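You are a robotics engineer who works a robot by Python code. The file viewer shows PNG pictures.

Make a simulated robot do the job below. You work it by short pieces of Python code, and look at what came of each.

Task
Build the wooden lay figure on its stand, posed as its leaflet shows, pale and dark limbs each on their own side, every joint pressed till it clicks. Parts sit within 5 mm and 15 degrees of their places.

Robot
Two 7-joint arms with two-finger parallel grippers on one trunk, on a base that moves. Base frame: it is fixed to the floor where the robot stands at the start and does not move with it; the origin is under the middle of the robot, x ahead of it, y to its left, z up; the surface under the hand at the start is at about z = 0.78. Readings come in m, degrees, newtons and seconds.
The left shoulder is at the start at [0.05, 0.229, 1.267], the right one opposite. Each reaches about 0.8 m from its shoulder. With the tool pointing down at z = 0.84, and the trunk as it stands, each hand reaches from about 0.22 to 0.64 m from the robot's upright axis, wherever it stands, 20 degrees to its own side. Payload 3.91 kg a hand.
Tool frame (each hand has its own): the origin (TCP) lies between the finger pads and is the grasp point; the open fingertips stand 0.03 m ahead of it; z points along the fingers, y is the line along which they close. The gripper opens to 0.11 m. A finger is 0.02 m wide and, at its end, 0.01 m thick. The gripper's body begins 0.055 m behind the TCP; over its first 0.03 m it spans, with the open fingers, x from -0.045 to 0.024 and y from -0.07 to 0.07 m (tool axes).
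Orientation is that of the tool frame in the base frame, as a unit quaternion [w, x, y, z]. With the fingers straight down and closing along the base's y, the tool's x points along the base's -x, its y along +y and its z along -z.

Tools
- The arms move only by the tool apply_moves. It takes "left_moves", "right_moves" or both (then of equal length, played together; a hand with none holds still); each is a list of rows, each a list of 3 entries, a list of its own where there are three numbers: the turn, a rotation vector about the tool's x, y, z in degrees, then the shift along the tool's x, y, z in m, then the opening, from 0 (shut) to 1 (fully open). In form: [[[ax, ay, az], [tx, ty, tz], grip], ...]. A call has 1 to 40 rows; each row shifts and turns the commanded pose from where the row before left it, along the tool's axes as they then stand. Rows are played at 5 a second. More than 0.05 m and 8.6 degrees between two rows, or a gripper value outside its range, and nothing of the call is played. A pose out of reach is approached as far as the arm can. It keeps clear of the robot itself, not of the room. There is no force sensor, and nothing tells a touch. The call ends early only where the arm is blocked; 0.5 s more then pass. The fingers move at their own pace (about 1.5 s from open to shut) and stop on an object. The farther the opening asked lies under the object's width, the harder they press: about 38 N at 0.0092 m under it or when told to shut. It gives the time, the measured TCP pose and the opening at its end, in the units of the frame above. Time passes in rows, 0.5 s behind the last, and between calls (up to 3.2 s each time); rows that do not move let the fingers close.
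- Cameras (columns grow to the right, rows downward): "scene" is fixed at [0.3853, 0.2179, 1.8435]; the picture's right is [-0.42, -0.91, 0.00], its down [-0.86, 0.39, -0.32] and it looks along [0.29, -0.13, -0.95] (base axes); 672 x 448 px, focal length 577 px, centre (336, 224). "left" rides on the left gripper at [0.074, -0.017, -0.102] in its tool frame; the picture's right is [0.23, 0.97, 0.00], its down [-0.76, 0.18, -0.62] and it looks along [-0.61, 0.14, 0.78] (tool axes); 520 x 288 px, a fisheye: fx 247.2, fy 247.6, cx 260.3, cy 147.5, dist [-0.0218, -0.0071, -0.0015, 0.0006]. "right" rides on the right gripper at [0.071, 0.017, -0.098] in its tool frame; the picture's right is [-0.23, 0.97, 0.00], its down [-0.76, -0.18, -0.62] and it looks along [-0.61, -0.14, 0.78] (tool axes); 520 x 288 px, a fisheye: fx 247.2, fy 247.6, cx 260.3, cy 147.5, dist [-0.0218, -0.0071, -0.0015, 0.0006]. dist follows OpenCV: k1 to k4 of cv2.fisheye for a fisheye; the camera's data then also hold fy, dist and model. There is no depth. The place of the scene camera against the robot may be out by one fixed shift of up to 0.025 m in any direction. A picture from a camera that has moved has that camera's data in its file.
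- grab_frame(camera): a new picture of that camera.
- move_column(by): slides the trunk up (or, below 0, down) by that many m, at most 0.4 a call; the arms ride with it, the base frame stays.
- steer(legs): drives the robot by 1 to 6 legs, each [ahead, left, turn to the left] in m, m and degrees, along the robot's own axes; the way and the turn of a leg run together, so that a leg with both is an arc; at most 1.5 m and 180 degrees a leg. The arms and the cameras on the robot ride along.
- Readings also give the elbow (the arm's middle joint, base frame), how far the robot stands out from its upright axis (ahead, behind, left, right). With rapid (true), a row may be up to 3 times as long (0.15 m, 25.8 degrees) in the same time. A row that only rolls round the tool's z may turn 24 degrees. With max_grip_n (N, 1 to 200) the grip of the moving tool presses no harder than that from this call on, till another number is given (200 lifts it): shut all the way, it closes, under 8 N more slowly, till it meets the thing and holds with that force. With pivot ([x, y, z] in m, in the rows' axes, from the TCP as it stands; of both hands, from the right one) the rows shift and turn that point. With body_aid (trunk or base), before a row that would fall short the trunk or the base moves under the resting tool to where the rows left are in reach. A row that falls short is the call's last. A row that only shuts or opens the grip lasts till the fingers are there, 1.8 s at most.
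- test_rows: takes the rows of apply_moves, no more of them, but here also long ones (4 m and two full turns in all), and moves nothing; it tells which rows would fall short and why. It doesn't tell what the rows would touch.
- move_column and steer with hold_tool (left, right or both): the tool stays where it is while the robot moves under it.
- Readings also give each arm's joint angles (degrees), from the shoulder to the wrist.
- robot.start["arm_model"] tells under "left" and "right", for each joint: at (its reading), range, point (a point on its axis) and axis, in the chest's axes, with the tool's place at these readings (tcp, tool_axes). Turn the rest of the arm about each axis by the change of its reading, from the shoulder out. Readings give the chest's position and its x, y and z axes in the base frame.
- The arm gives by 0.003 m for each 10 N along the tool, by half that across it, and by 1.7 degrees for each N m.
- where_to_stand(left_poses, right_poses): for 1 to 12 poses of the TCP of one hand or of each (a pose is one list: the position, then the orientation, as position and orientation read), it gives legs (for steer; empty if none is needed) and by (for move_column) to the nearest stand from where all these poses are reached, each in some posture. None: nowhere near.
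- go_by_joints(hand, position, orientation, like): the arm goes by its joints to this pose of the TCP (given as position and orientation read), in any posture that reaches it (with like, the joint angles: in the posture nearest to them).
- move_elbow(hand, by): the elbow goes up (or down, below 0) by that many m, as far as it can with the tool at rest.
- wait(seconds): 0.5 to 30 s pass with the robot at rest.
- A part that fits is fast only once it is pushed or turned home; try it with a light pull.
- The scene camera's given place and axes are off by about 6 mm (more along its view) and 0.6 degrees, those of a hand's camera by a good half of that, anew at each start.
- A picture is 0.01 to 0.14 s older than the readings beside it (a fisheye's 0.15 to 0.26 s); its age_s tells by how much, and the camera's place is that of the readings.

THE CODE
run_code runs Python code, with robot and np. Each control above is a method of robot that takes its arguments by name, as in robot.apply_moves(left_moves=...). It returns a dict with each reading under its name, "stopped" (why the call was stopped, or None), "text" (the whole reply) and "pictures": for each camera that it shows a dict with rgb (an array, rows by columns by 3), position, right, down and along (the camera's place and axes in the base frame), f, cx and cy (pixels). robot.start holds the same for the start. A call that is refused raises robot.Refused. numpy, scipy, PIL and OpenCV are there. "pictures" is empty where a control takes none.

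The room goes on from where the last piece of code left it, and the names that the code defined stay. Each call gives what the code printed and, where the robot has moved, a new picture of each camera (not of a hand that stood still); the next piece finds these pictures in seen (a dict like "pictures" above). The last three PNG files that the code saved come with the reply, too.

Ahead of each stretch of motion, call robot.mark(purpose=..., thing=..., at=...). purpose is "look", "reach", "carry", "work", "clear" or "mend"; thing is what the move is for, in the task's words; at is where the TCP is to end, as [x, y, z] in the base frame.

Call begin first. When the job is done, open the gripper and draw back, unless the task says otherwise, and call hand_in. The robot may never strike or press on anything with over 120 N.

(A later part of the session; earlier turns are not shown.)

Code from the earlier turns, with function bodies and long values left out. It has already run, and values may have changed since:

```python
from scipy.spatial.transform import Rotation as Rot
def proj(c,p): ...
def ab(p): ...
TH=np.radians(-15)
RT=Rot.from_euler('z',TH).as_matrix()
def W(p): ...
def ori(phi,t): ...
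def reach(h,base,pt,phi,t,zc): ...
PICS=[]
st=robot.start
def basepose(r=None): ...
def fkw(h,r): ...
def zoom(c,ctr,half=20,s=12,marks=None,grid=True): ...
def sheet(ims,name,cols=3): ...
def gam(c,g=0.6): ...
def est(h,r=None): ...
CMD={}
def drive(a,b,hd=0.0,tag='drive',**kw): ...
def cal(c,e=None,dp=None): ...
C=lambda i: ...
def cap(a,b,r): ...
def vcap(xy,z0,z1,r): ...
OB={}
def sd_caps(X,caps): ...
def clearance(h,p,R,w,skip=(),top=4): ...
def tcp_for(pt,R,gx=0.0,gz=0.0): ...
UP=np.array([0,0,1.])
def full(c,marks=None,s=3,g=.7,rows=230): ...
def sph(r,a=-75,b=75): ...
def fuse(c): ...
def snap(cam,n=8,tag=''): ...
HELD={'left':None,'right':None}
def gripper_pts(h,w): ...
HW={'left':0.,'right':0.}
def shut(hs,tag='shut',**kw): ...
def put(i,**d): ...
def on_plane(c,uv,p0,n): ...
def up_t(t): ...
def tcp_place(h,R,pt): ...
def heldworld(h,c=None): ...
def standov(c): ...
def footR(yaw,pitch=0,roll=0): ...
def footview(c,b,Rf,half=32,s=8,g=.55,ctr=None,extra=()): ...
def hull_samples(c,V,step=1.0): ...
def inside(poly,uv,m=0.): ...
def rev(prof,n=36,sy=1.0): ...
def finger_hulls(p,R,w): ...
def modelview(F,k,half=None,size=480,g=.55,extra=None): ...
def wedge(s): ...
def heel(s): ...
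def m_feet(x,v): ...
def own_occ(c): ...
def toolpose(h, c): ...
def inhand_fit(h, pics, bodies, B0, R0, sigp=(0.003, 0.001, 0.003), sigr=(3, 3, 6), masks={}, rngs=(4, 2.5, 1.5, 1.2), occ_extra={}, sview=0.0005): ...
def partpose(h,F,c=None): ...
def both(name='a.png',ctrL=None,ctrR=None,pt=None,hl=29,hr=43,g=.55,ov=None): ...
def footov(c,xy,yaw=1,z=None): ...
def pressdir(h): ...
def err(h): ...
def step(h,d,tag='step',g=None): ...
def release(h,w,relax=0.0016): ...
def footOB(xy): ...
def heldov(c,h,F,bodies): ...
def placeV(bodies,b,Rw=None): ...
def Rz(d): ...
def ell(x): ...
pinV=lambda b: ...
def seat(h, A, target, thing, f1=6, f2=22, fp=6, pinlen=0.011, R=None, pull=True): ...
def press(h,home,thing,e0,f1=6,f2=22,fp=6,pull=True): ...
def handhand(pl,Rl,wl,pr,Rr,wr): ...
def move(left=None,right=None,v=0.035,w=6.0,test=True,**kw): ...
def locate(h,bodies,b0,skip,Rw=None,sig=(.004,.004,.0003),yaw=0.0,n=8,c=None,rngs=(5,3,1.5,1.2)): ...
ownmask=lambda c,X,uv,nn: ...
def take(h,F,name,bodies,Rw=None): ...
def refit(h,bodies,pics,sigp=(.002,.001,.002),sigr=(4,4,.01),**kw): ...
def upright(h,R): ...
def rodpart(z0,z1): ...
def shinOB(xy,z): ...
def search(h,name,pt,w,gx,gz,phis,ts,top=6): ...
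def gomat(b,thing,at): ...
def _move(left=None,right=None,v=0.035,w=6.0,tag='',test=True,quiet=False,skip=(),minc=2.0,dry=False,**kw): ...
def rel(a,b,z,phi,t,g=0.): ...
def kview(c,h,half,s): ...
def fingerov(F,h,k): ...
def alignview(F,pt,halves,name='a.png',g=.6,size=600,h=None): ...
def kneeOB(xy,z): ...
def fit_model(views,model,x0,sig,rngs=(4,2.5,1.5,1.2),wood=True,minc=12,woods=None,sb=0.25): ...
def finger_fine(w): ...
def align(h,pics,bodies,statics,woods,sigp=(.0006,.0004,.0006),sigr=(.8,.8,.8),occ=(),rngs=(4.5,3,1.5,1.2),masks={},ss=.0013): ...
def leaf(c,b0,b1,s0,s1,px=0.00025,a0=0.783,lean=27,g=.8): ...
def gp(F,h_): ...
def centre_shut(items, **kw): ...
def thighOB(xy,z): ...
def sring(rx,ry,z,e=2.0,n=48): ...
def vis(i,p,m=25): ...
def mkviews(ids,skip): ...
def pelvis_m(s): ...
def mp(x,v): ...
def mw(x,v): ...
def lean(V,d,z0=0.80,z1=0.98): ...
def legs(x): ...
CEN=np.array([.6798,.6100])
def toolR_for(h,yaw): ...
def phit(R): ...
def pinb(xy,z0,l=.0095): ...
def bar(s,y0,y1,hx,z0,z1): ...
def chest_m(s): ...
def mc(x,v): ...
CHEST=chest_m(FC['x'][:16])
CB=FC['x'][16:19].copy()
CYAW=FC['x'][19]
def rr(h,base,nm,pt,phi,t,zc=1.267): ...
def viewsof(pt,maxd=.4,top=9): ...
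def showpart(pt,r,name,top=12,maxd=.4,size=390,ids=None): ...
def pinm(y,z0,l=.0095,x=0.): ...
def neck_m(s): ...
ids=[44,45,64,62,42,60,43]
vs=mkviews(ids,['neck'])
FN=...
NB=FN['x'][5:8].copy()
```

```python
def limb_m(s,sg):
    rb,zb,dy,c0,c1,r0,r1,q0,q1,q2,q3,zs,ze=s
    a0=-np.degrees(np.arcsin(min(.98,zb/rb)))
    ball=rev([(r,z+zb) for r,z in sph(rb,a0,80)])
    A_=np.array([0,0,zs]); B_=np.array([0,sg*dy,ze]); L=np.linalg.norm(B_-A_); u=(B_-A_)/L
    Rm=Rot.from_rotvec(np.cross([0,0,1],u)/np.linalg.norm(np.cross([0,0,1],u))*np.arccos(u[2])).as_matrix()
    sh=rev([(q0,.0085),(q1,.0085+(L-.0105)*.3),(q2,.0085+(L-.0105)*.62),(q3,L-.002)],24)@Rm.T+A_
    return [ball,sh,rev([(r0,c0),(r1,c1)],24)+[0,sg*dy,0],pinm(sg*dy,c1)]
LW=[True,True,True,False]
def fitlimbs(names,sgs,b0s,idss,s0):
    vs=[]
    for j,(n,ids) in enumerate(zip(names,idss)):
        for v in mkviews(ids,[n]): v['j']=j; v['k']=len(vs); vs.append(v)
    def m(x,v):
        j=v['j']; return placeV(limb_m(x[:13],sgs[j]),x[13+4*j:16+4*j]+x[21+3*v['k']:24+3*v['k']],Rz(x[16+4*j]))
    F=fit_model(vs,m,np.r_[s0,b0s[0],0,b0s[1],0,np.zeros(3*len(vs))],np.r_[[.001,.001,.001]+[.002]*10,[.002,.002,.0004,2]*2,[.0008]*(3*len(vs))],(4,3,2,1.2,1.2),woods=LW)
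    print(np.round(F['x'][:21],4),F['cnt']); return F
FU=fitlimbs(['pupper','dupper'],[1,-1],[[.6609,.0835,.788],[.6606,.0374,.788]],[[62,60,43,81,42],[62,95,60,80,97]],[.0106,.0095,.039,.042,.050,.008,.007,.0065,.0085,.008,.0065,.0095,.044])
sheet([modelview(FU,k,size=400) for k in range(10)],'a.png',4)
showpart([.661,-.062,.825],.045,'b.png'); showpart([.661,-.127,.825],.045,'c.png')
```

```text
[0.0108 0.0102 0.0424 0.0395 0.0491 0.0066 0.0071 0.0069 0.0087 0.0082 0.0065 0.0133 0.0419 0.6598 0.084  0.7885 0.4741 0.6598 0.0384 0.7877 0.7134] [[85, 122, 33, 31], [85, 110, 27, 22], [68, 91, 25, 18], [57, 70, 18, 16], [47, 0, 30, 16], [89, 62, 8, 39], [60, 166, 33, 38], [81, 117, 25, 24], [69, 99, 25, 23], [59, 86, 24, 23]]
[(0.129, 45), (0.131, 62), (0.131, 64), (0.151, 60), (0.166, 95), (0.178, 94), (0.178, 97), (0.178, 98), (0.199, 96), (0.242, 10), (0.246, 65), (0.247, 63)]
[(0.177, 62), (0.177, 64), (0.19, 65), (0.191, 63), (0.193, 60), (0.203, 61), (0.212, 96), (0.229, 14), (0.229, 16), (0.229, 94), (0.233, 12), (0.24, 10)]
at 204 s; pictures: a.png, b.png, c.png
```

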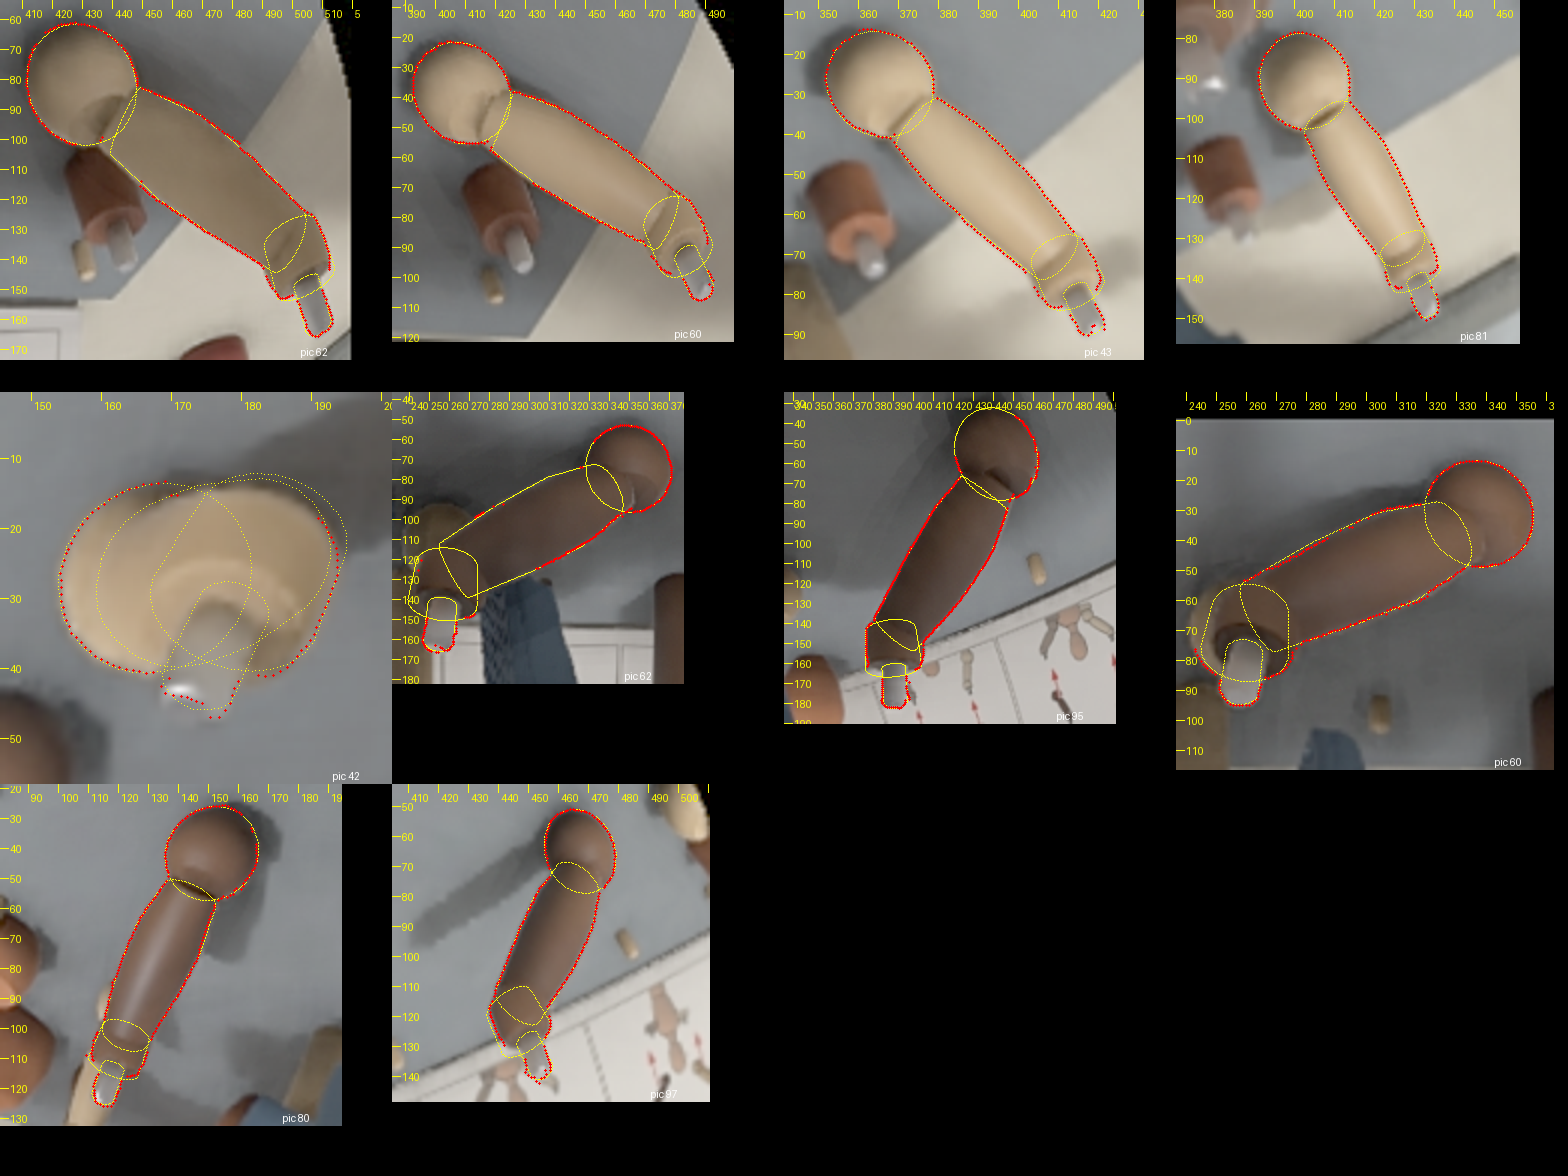

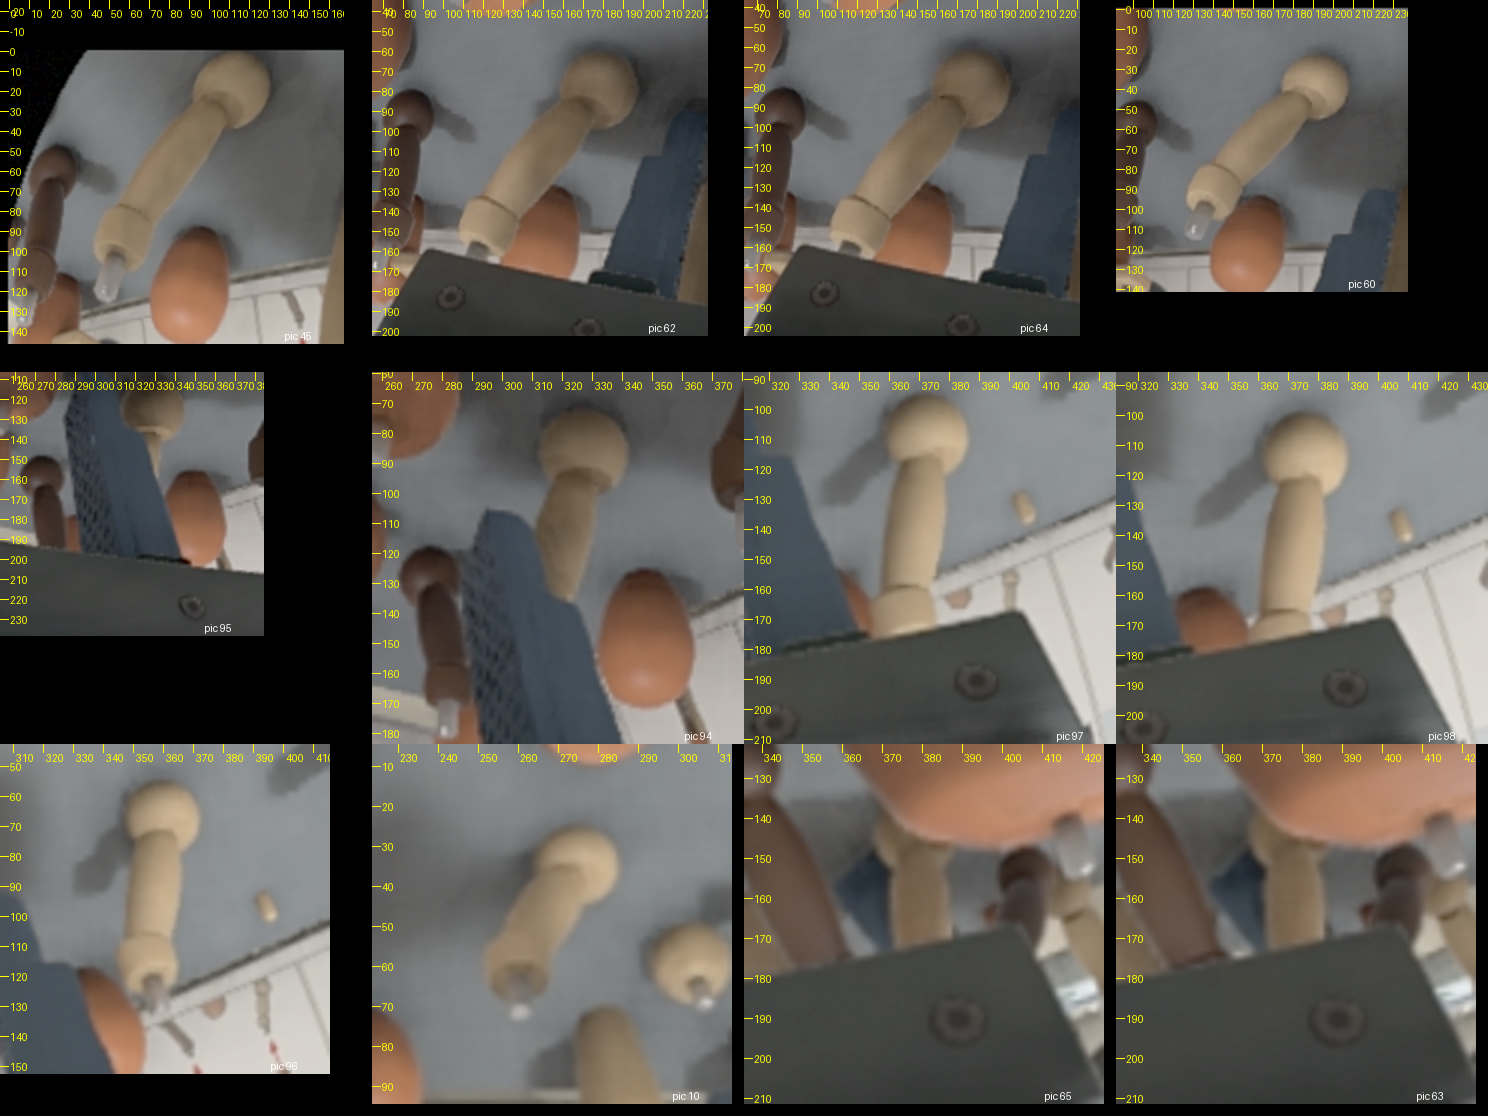

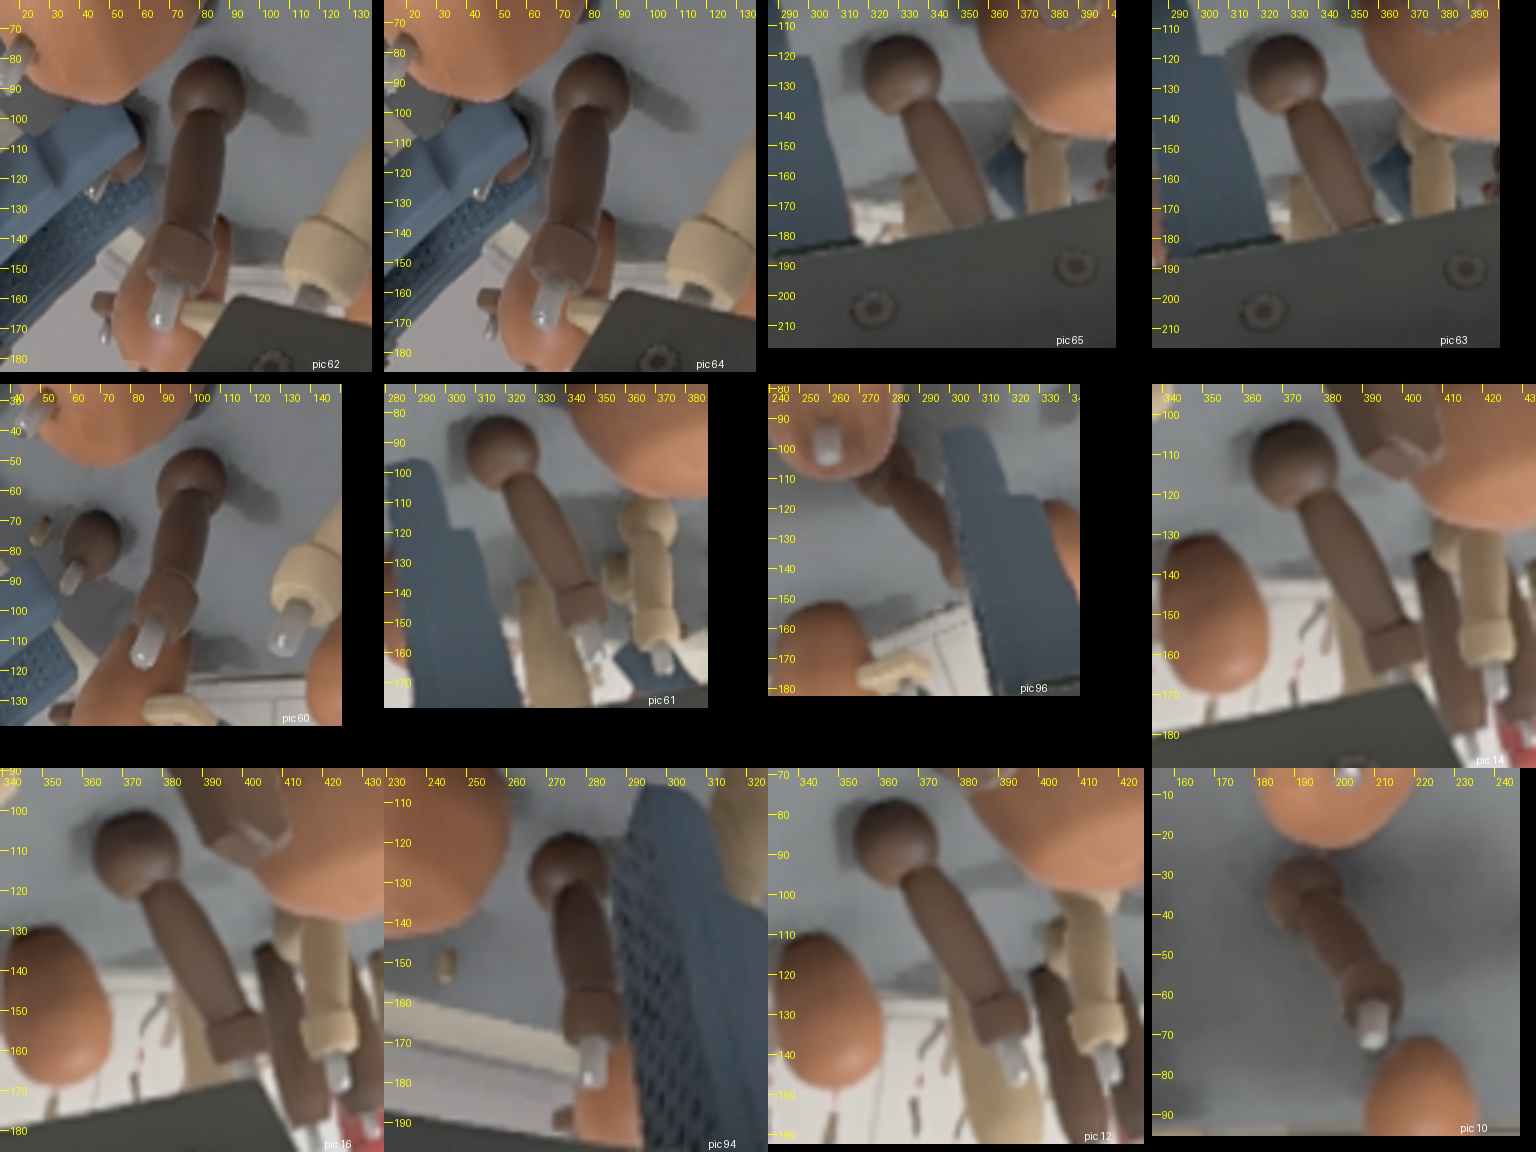

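```python
def Rtilt(ra,rb): return Rot.from_rotvec(np.radians([ra,rb,0])).as_matrix()
def fitlimbs(names,sgs,b0s,idss,s0,st_=4.):
    vs=[]
    for j,(n,ids) in enumerate(zip(names,idss)):
        for v in mkviews(ids,[n]): v['j']=j; v['k']=len(vs); vs.append(v)
    def m(x,v):
        j=v['j']; o=13+6*j; return placeV(limb_m(x[:13],sgs[j]),x[o:o+3]+x[25+3*v['k']:28+3*v['k']],Rtilt(x[o+4],x[o+5])@Rz(x[o+3]))
    F=fit_model(vs,m,np.r_[s0,b0s[0],0,0,0,b0s[1],0,0,0,np.zeros(3*len(vs))],np.r_[[.001,.001,.002]+[.002]*10,[.002,.002,.0004,2,st_,st_]*2,[.0008]*(3*len(vs))],(4,3,2,1.2,1.2),woods=LW)
    print(np.round(F['x'][:13],4),'\n',np.round(F['x'][13:19],4),np.round(F['x'][19:25],4),np.round(F['sd'][13:25],4),F['med'],'\n',np.round(F['x'][25:].reshape(-1,3)*1000,1).tolist()); return F
FU=fitlimbs(['pupper','dupper'],[1,-1],[[.6609,.0835,.788],[.6606,.0374,.788]],[[62,60,43,81,42,79],[62,95,60,80,97,94,81]],[.0106,.0095,.039,.042,.050,.0075,.007,.0065,.0085,.008,.0065,.0095,.044])
sheet([modelview(FU,k,size=760) for k in (0,2,7,10)],'a.png',2)
```

```text
[0.0108 0.0102 0.0355 0.0454 0.0543 0.0077 0.0067 0.0069 0.0086 0.0082 0.0067 0.0136 0.0464] 
 [ 0.6599  0.0822  0.7887  0.7011 -7.896  -0.1344] [ 0.6597  0.0401  0.7879 -1.29    8.4668  1.9865] [0.0003 0.0004 0.0003 0.3639 0.3238 0.3249 0.0003 0.0003 0.0003 0.3685 0.294  0.3195] 0.3046146133336194 
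 [[-0.9, 0.6, 1.7], [-0.8, 0.7, 1.5], [0.4, -0.8, -0.7], [-0.2, 0.4, 0.8], [0.1, -0.8, 0.0], [1.2, -0.4, -0.4], [0.2, -0.1, 1.5], [-0.4, 1.5, -2.3], [-0.1, -0.4, 1.2], [0.0, -0.4, 1.1], [-0.5, -0.7, -3.6], [0.8, -0.3, 1.2], [-0.1, 0.7, 0.5]]
at 204 s; pictures: a.png
```

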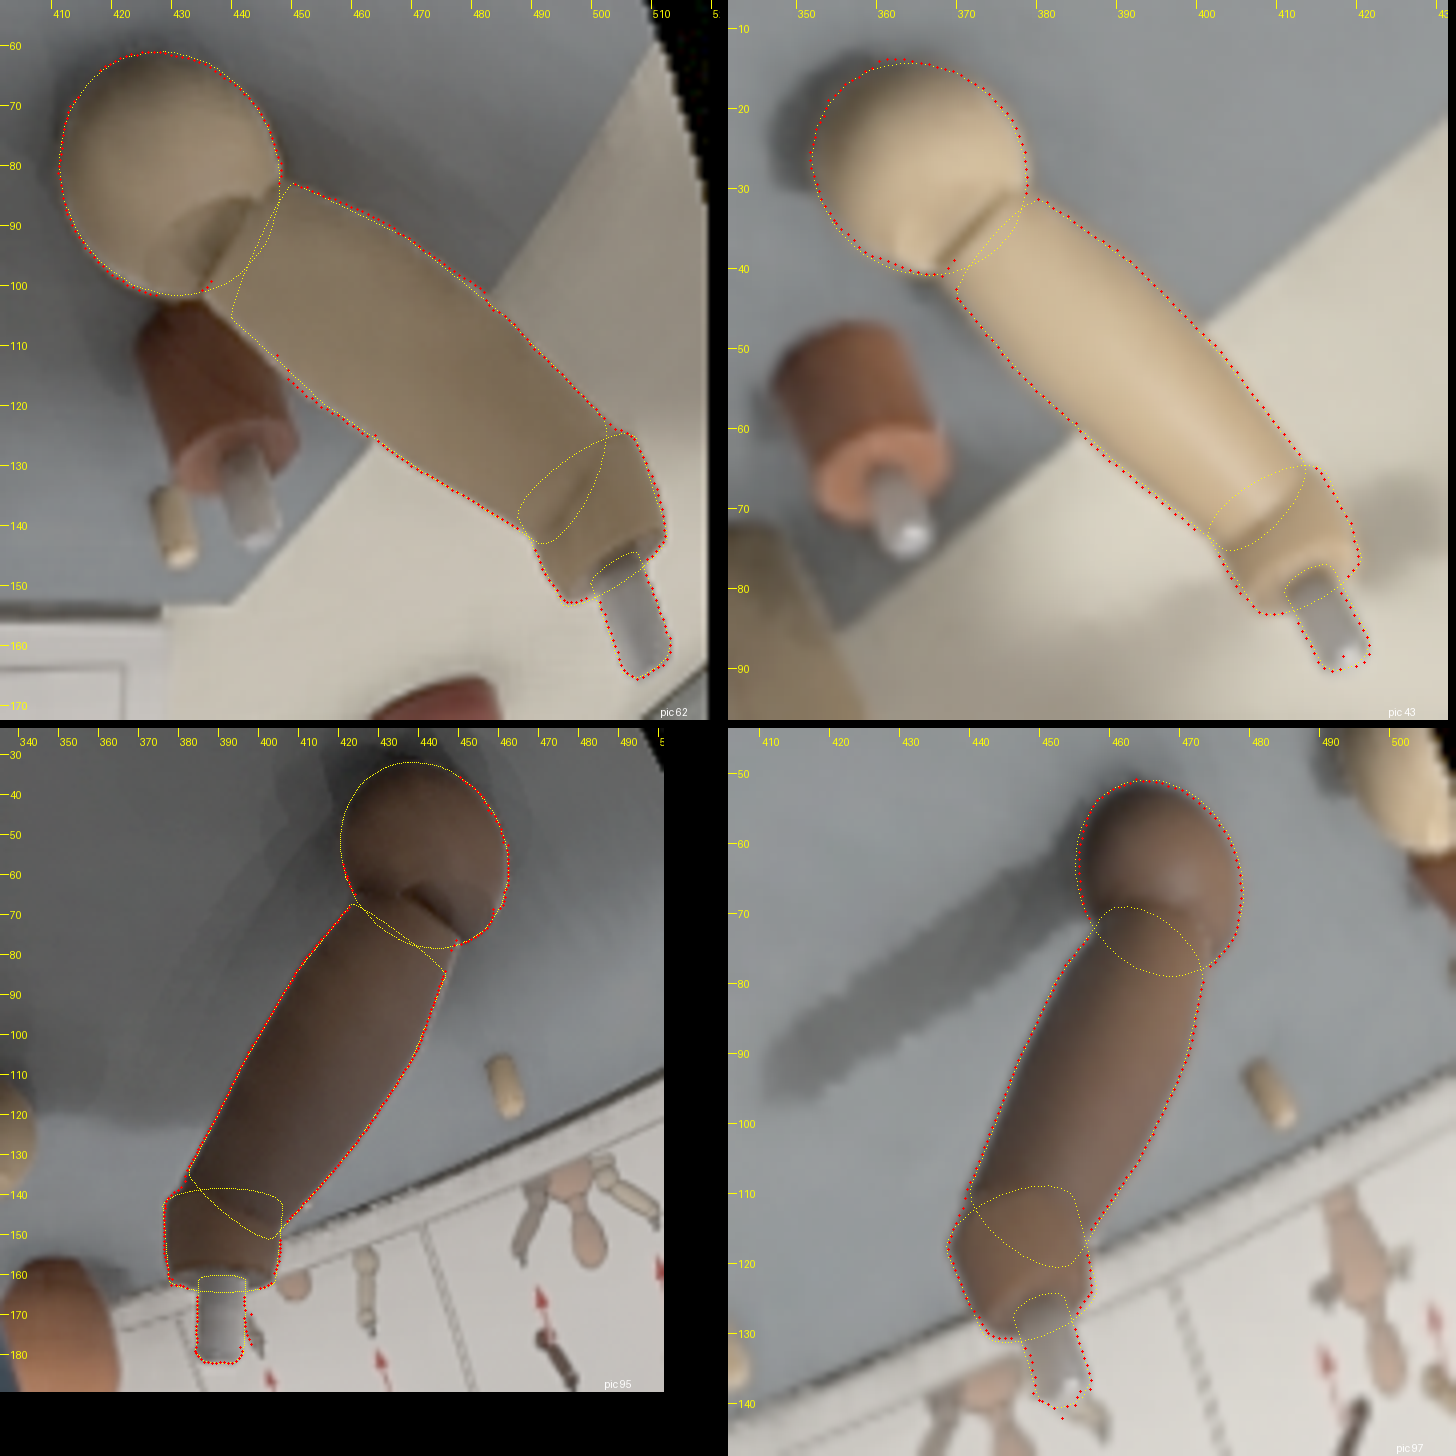

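```python
FFo=fitlimbs(['pfore','dfore'],[-1,1],[[.6612,-.0521,.788],[.6616,-.1368,.788]],[[45,62,60,94,97,96,10,61],[62,63,60,61,14,12,94,10]],[.0106,.0100,.018,.048,.058,.0077,.007,.0055,.007,.0068,.0055,.012,.049])
sheet([modelview(FFo,k,size=390) for k in range(16)],'a.png',4)
showpart([.7299,-.107,.812],.035,'b.png'); showpart([.596,-.222,.81],.05,'c.png',top=16)
```

```text
[0.0107 0.0103 0.0167 0.051  0.0598 0.0076 0.0066 0.0052 0.0071 0.007  0.0057 0.0092 0.0514] 
 [ 0.6598 -0.0513  0.7881 -0.4718  4.4298  0.3191] [ 0.6606 -0.1373  0.7881 -0.0964 -3.7509  0.2161] [0.0003 0.0003 0.0003 0.684  0.3389 0.2461 0.0003 0.0004 0.0003 0.894  0.3389 0.3291] 0.22366228970388596 
 [[0.5, -0.2, 0.9], [-0.1, 0.0, 1.6], [0.0, -0.2, 1.4], [1.1, 0.5, 1.0], [-2.1, 0.1, -3.2], [-0.9, 0.6, -1.9], [0.5, -0.1, 0.1], [0.8, -0.7, 0.4], [-0.2, -0.4, 0.7], [-0.0, 0.2, 0.5], [-0.5, 0.1, 0.8], [0.2, -0.3, -0.4], [-0.3, 1.0, 0.3], [-0.1, -0.4, -1.6], [0.8, 0.2, 0.4], [-0.1, -0.4, -0.1]]
[(0.146, 81), (0.182, 79), (0.191, 43), (0.204, 45), (0.211, 62), (0.211, 64), (0.226, 60), (0.248, 65), (0.25, 63), (0.255, 94), (0.261, 61), (0.269, 96)]
[(0.095, 65), (0.096, 63), (0.126, 16), (0.127, 14), (0.138, 12), (0.218, 97), (0.218, 98), (0.237, 96), (0.305, 94), (0.34, 2)]
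at 204 s; pictures: a.png, b.png, c.png
```

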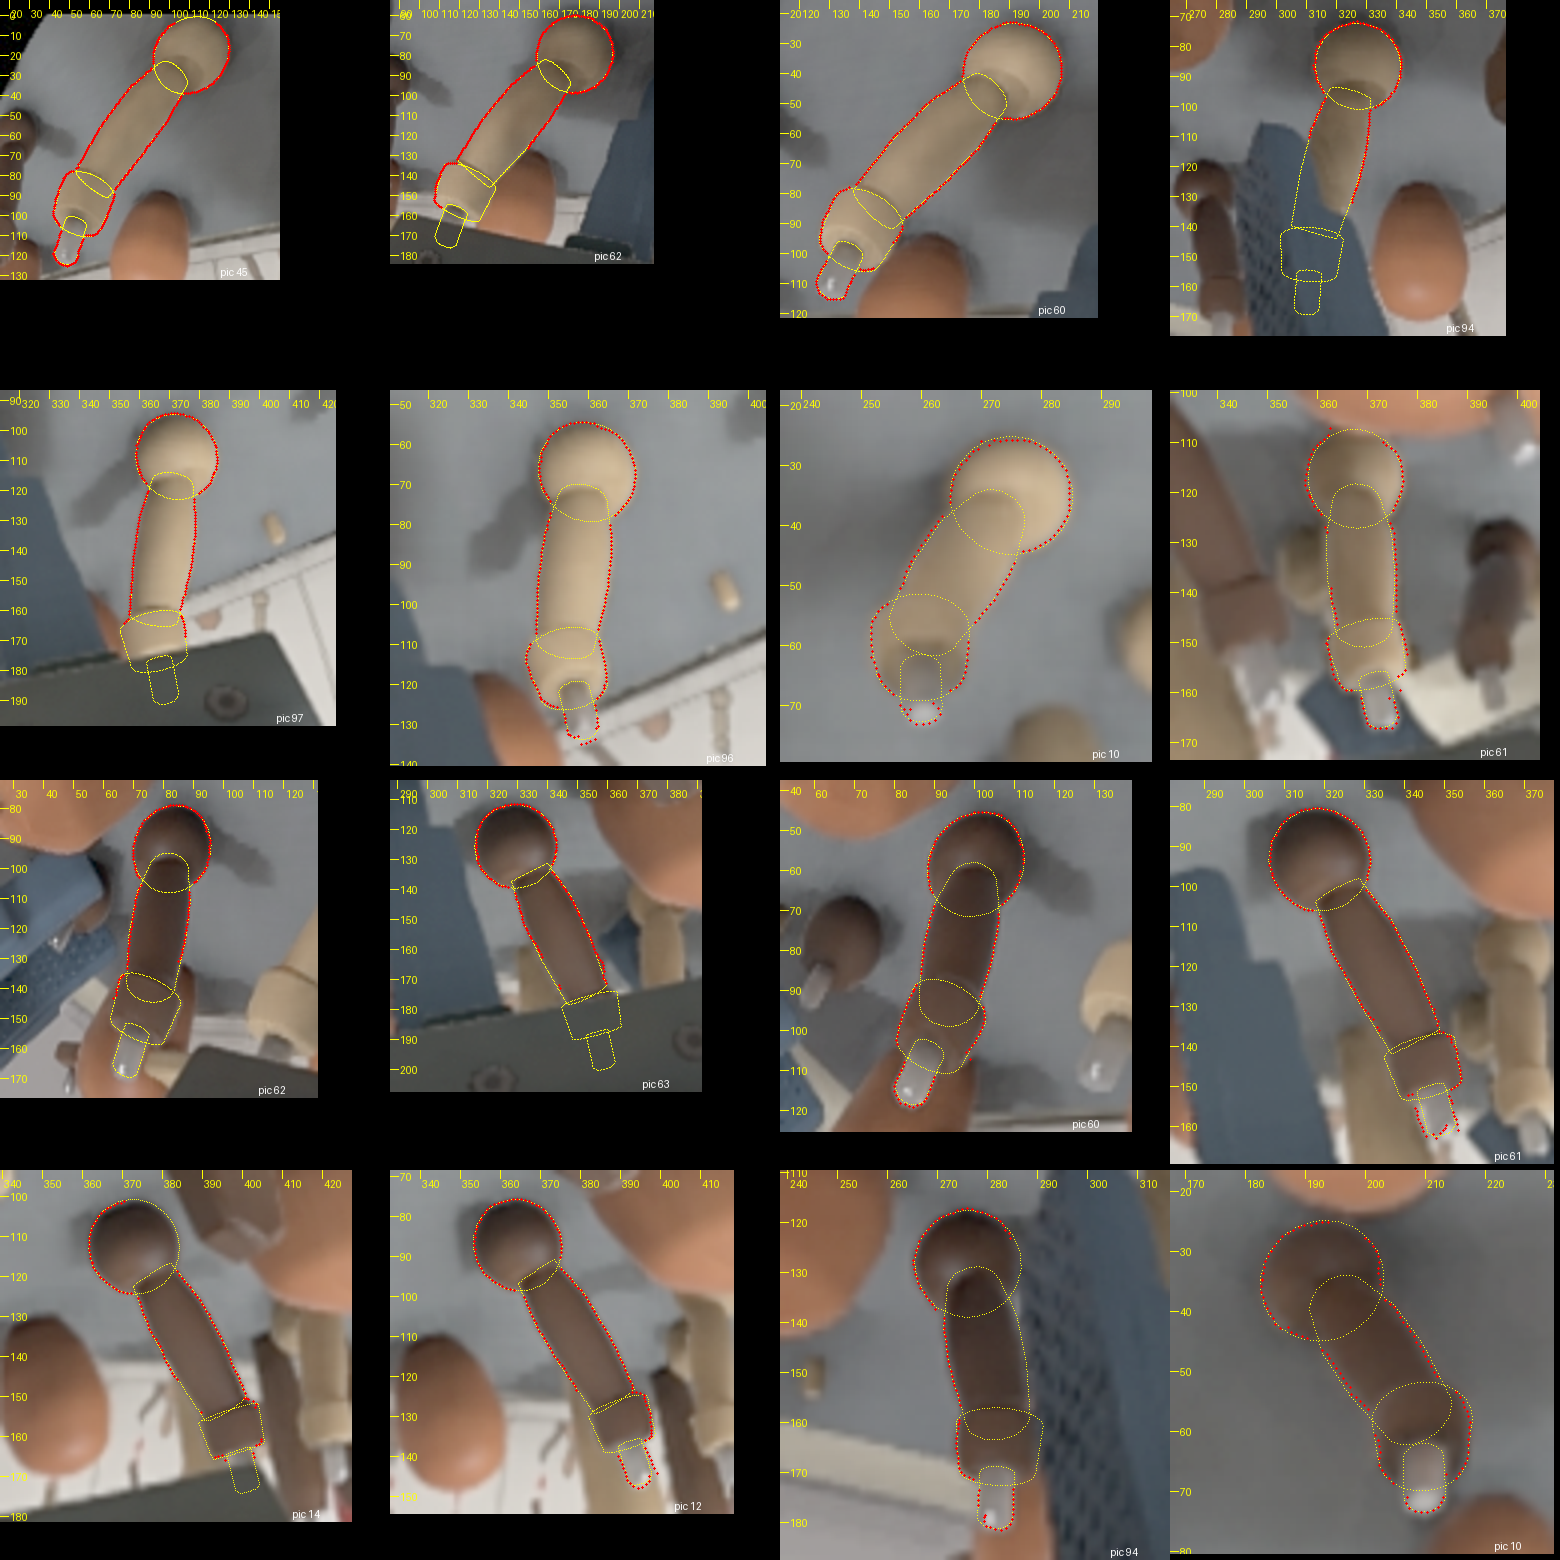

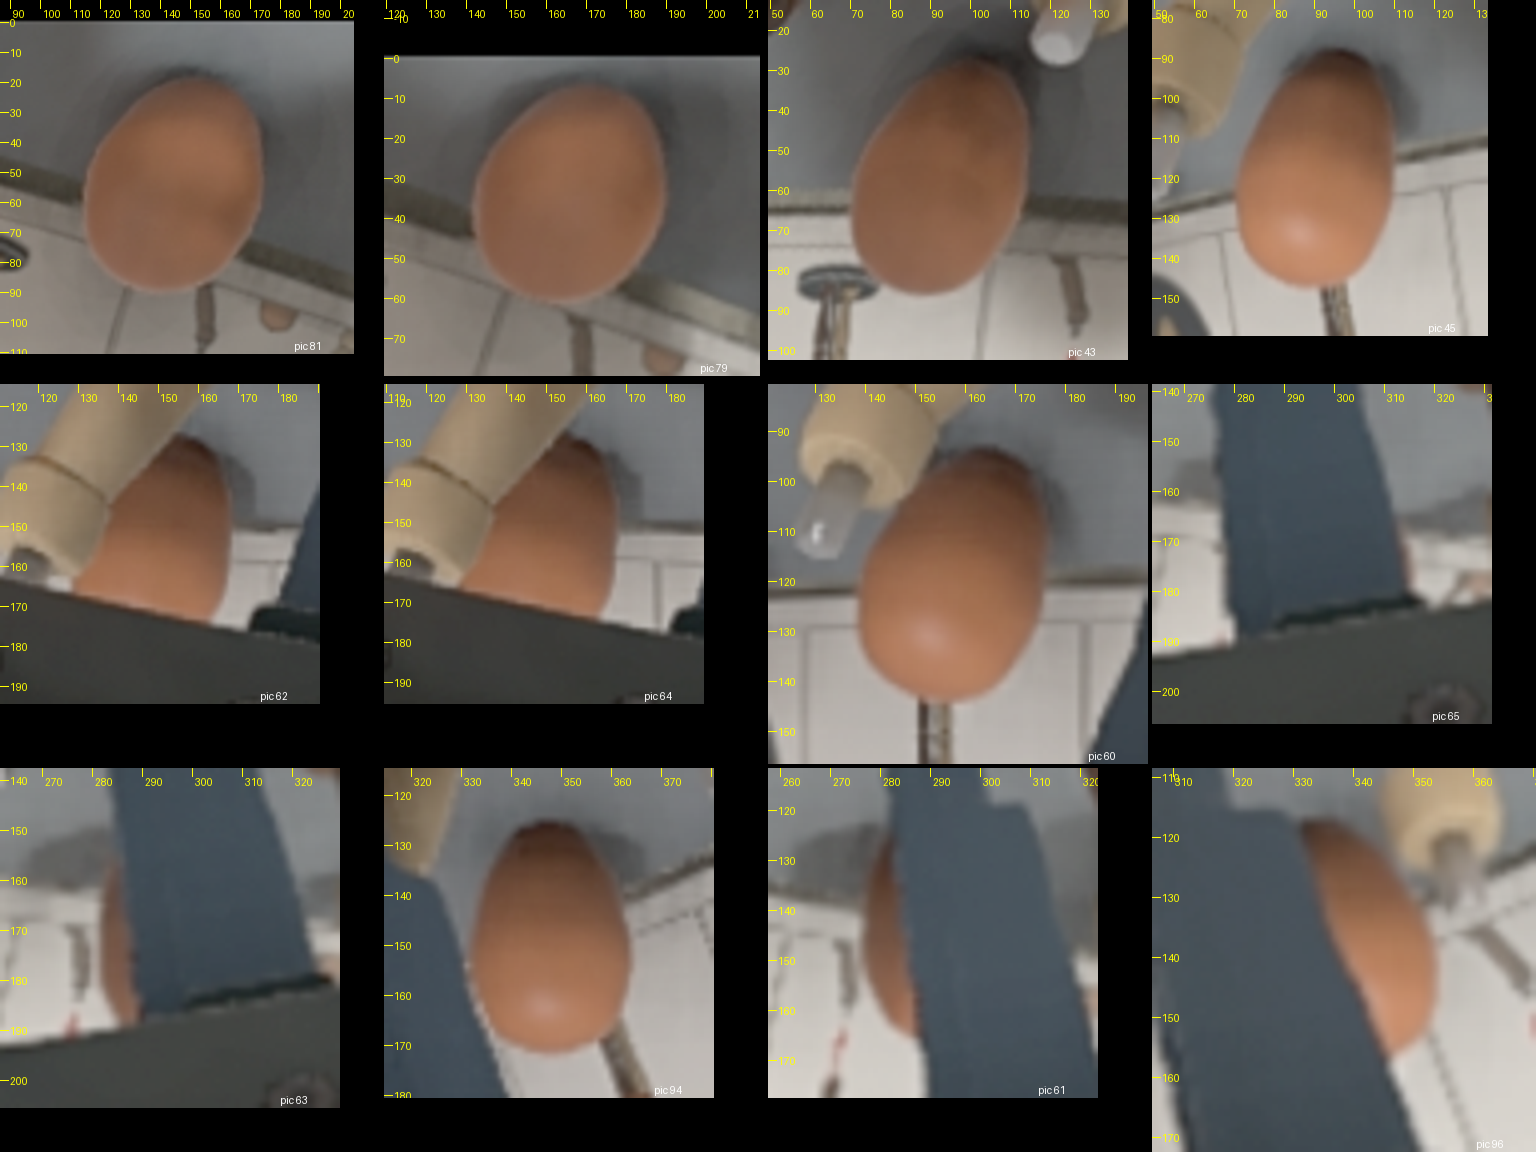

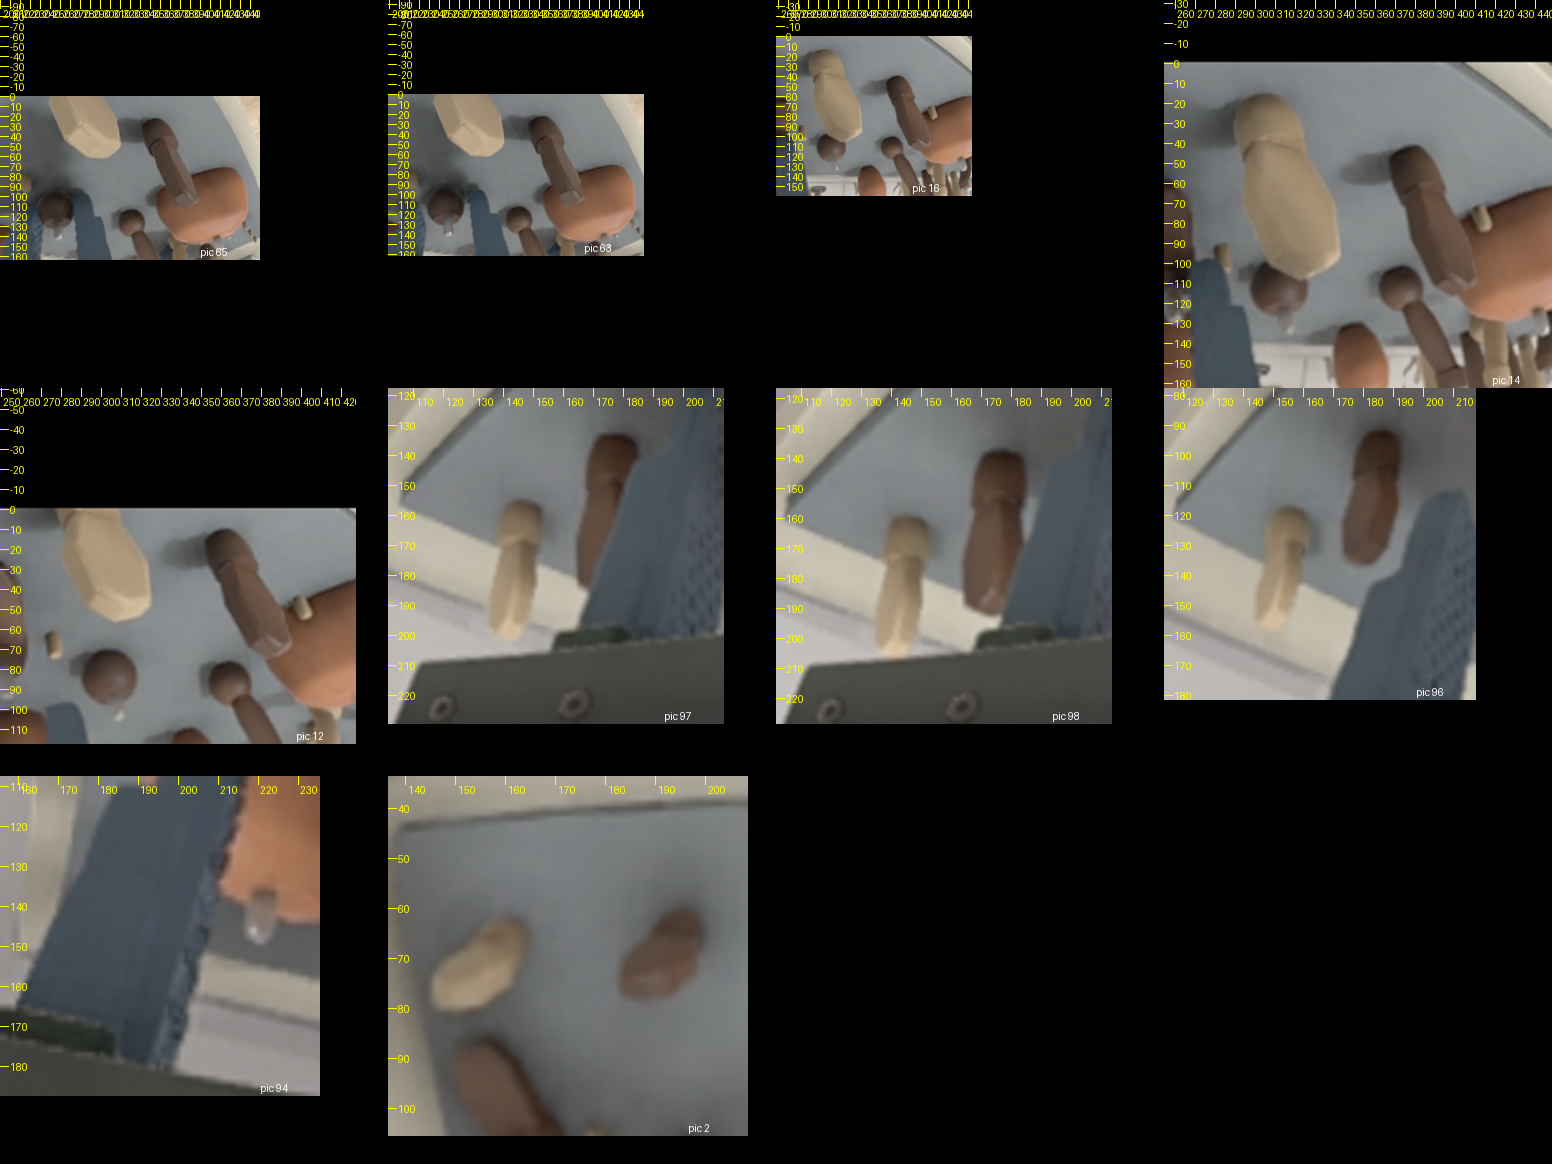

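```python
SU=FU['x'][:13].copy(); SF=FFo['x'][:13].copy()
def limbpose(F,j):
    o=13+6*j; x=F['x']; return x[o:o+3].copy(),Rtilt(x[o+4],x[o+5])@Rz(x[o+3])
def limbOB(s,sg,b,Rw):
    P_=lambda y,z:b+Rw@np.array([0,y,z]); dy=sg*s[2]
    return [cap(P_(0,s[1]),P_(0,s[1]),s[0]),cap(P_(0,s[11]),P_(dy,s[12]),max(s[8],s[9])),cap(P_(dy,s[3]+.003),P_(dy,s[4]-.004),.0083),cap(P_(dy,s[4]),P_(dy,s[4]+.007),.003)]
LIMB={'pupper':(SU,1,*limbpose(FU,0)),'dupper':(SU,-1,*limbpose(FU,1)),'pfore':(SF,-1,*limbpose(FFo,0)),'dfore':(SF,1,*limbpose(FFo,1))}
for k,v_ in LIMB.items(): OB[k]=limbOB(*v_)
def chestOB(b,yaw=0):
    P_=lambda y,z:np.array(b)+Rz(yaw)@np.array([0,y,z])
    return [cap(P_(s*.003,.014),P_(s*.008,.040),.0192) for s in (1,-1)]+[cap(P_(0,.02),P_(0,.045),.0172),cap(P_(-.0415,.040),P_(.0415,.040),.0085),cap(P_(0,.06),P_(0,.067),.003)]+[cap(P_(s*.0395,.044),P_(s*.0395,.0505),.003) for s in (1,-1)]
OB['chest']=chestOB(CB)
OB['neck']=[vcap(NB,NB[2]+.002,NB[2]+.012,.0087),vcap(NB,NB[2]+.017,NB[2]+.023,.003)]
OB['pegs']=OB['pegs']
print(len(OB['pegs']),[np.round(a[:2],3).tolist() for a,b,r in OB['pegs']])
hl_,hw_=HELD['left'],HW['left']; HELD['left']=None; HW['left']=0
for w_ in (.027,):
    search('left','neck',NB+[0,0,.0095],w_,.002,.0235,range(-120,61,10),(15,20,25,30),top=14)
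HELD['left'],HW['left']=hl_,hw_
for t_ in (15,20,25,30):
    R=ori(0,t_); g=tcp_for(CB+[0,0,.040],R,0,.018); print(t_,ab(g),clearance('right',g,R,.11,[],5))
```

```text
11 [[0.595, 0.066], [0.595, 0.112], [0.595, 0.018], [0.604, -0.037], [0.596, -0.088], [0.604, -0.144], [0.661, -0.228], [0.728, 0.018], [0.728, 0.118], [0.728, 0.068], [0.728, -0.032]]
neck 0.027 ((9.9, 'finger', 'pupper'), -10, 15)
neck 0.027 ((7.1, 'finger', 'pupper'), 0, 15)
neck 0.027 ((6.9, 'finger', 'pupper'), -20, 15)
neck 0.027 ((6.1, 'finger', 'pupper'), -10, 20)
neck 0.027 ((4.8, 'finger', 'pupper'), -20, 20)
neck 0.027 ((3.8, 'finger', 'pupper'), 10, 15)
neck 0.027 ((3.2, 'finger', 'pupper'), 0, 20)
neck 0.027 ((3.2, 'finger', 'pupper'), -30, 15)
neck 0.027 ((2.8, 'finger', 'pupper'), -20, 25)
neck 0.027 ((2.2, 'finger', 'pupper'), -10, 25)
neck 0.027 ((1.0, 'finger', 'pupper'), -30, 20)
neck 0.027 ((0.4, 'finger', 'pupper'), -20, 30)
neck 0.027 ((0.3, 'finger', 'pupper'), -120, 25)
neck 0.027 ((0.1, 'finger', 'pupper'), 10, 20)
15 [ 0.7244 -0.2177  0.8458] [(6.0, 'finger', 'chest'), (26.7, 'finger', 'table'), (27.1, 'finger', 'head'), (44.0, 'body', 'chest'), (50.7, 'finger', 'dfore')]
20 [ 0.7229 -0.2177  0.8454] [(6.0, 'finger', 'chest'), (26.2, 'finger', 'table'), (27.1, 'finger', 'head'), (44.7, 'body', 'chest'), (47.1, 'finger', 'dfore')]
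25 [ 0.7215 -0.2177  0.8448] [(6.0, 'finger', 'chest'), (25.8, 'finger', 'table'), (27.1, 'finger', 'head'), (42.4, 'finger', 'dfore'), (45.6, 'body', 'chest')]
30 [ 0.7201 -0.2177  0.844 ] [(6.0, 'finger', 'chest'), (25.5, 'finger', 'table'), (27.1, 'finger', 'head'), (37.9, 'finger', 'dfore'), (43.6, 'camera', 'dhand')]
at 204 s; pictures: none, as the robot has not moved
```

```python
print(np.round(np.array(fkw('left',st)[2])@RT,3), np.round(ab(np.array(st['left_elbow'])),3))
```

```text
[[0.261 0.78  1.269]
 [0.261 0.844 1.269]
 [0.341 0.892 1.268]
 [0.537 0.986 1.261]
 [0.589 0.904 1.244]
 [0.659 0.715 1.21 ]
 [0.664 0.687 1.163]] [0.537 0.982 1.263]
at 204 s; pictures: none, as the robot has not moved
```

```python
def armpts(h,r=None):
    r=r or st; J=fkw(h,r)[2]; out=[]
    for (a,b),rad in (((J[1],J[3]),.068),((J[3],J[3]),.08),((J[3],J[5]),.058)):
        out+= [np.r_[a+(b-a)*u,rad] for u in np.linspace(0,1,12)]
    return np.array(out)
def drivecheck(a,b,hd=0.,skip=()):
    c,th=basepose(); tgt=W([a,b,0]); dth=TH+np.radians(hd)-th; worst={}
    d=tgt[:2]-c[:2]; ang=-(dth/2); v=Rz(np.degrees(ang))[:2,:2]@d/np.sinc(dth/2/np.pi)
    S={}
    for h in ('left','right'):
        p,R=est(h); X=np.vstack(list(gripper_pts(h,st[h+'_grip_width']).values()))[::2]@R.T+p
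        S[h]=np.vstack([np.c_[X,np.zeros(len(X))],armpts(h)])
    for u in np.linspace(0,1,41):
        off=Rz(np.degrees(dth*u/2))[:2,:2]@v*u*np.sinc(dth*u/2/np.pi)
        for h,X in S.items():
            Y=((X[:,:3]-[c[0],c[1],0])@Rz(np.degrees(dth*u)).T+[c[0]+off[0],c[1]+off[1],0])@RT
            cand=[((Y[:,1]-X[:,3]).min()+.38,'wall')]
            for n,caps in OB.items():
                if n in skip: continue
                m=np.linalg.norm(Y[:,:2]-caps[0][0][:2],axis=1)<.25
                if m.any(): cand.append(((sd_caps(Y[m],caps)-X[m,3]).min(),n))
            w_=min(cand)
            if h not in worst or w_[0]<worst[h][0]: worst[h]=(round(float(w_[0]),4),w_[1],round(u,2))
    print('drive check',worst); return min(w_[0] for w_ in worst.values())
def go(a,b,hd=0.,minc=.02):
    assert drivecheck(a,b,hd)>minc,'drive too close'
    return drive(a,b,hd)
WZ0=1.0174
OB['waist']=[vcap(CEN,WZ0+.008,WZ0+.012,.0175),vcap(CEN,WZ0+.0205,WZ0+.028,.003)]
tgt=W([.585,.70,1.06]); robot.mark(purpose='clear',thing='waist',at=tgt.tolist())
release('left',.048,.0023)
p,R=CMD['left']
move(left=[(p+W([-.003,.015,.028]),None,None),(W([.635,.67,1.075]),ori(-55,24),.35),(tgt,ori(-25,18),.027/.11)],tag='clear L',minc=3)
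robot.mark(purpose='reach',thing='chest and neck',at=W(CB+[0,0,.06]).tolist()); go(.21,.27)
```

```text
released 0.0485 [ 0.6  0.8 -0.4]
hand-hand 106.3
left rows 13 min clearance (6.8, 'finger', 'waist', 0)
left at [0.5864 0.7016 1.0589] err mm [ 1.4  1.6 -1.1] deg [ 0.1 -0.1  0.3] w 0.0275 elbow [0.514 1.018 1.309] q [99.6, 37.6, -106.4, 129.2, 71.8, -70.4, 70.7]
drive check {'left': (0.0498, 'waist', np.float64(0.3)), 'right': (0.1107, 'pelvis', np.float64(0.0))}
base [0.2101 0.2748 1.2694] 0.08962071415279438 [0.2722, 0.2109, -14.8] [0.415, 0.295, 0.468, 0.497]
at 212 s; pictures: scene, right, left
```

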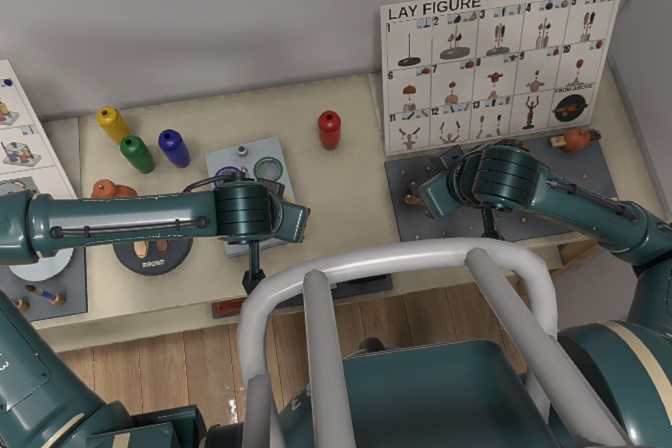

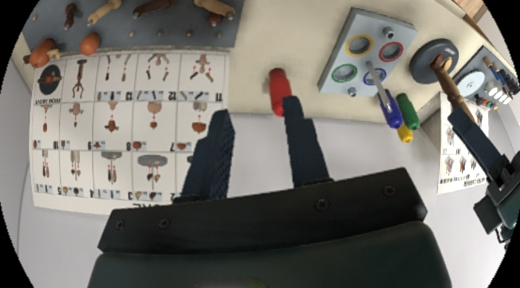

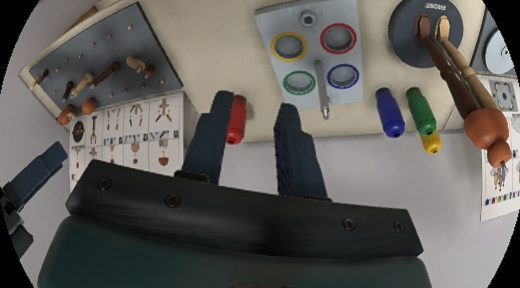

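```python
Rl_=ori(-10,15); Rr_=ori(0,22)
gl=tcp_for(NB+[0,0,.011],Rl_,.002,.0235); gr=tcp_for(CB+[0,0,.040],Rr_,0,.019)
robot.mark(purpose='reach',thing='chest (right) and neck (left)',at=gr.tolist())
move(left=[(W([.66,.17,.95]),None,None),(gl+UP*.035,Rl_,.027/.11)],right=[(W([.68,-.15,.96]),ori(5,22),.9),(gr+UP*.035,Rr_,1.0)],tag='pre chest',minc=4)
Fr=locate('right',CHEST[:3],CB,['chest'],yaw=2.,Rw=Rz(CYAW))
cl=snap('left',8,'pre neck')
sheet([modelview(Fr,0,size=700),full(cl,s=2)],'a.png',1)
```

```text
hand-hand 123.1
left rows 15 min clearance (18.8, 'finger', 'neck', 14)
right rows 15 min clearance (17.5, 'finger', 'chest', 14)
left at [0.691  0.1073 0.8579] err mm [ 0.5 -1.2  0. ] deg [ 0.2 -0.  -0.1] w 0.0275 elbow [0.512 0.363 1.155] q [66.7, -23.9, -108.2, 37.4, 68.7, -60.7, 62.1]
right at [ 0.7232 -0.22    0.8812] err mm [ 1.2 -2.2  0.2] deg [-0.1  0.3 -0.1] w 0.1099 elbow [ 0.357 -0.203  1.107] q [25.1, 55.0, -28.0, 71.9, 59.3, -60.4, 0.3]
right found [ 0.7299 -0.2179  0.7888] d [ 0.8 -0.2  0.4] yaw -0.2 sd [0.19 0.05 0.18] [[175, 80, 66]]
at 215 s; pictures: scene, right, left, a.png
```

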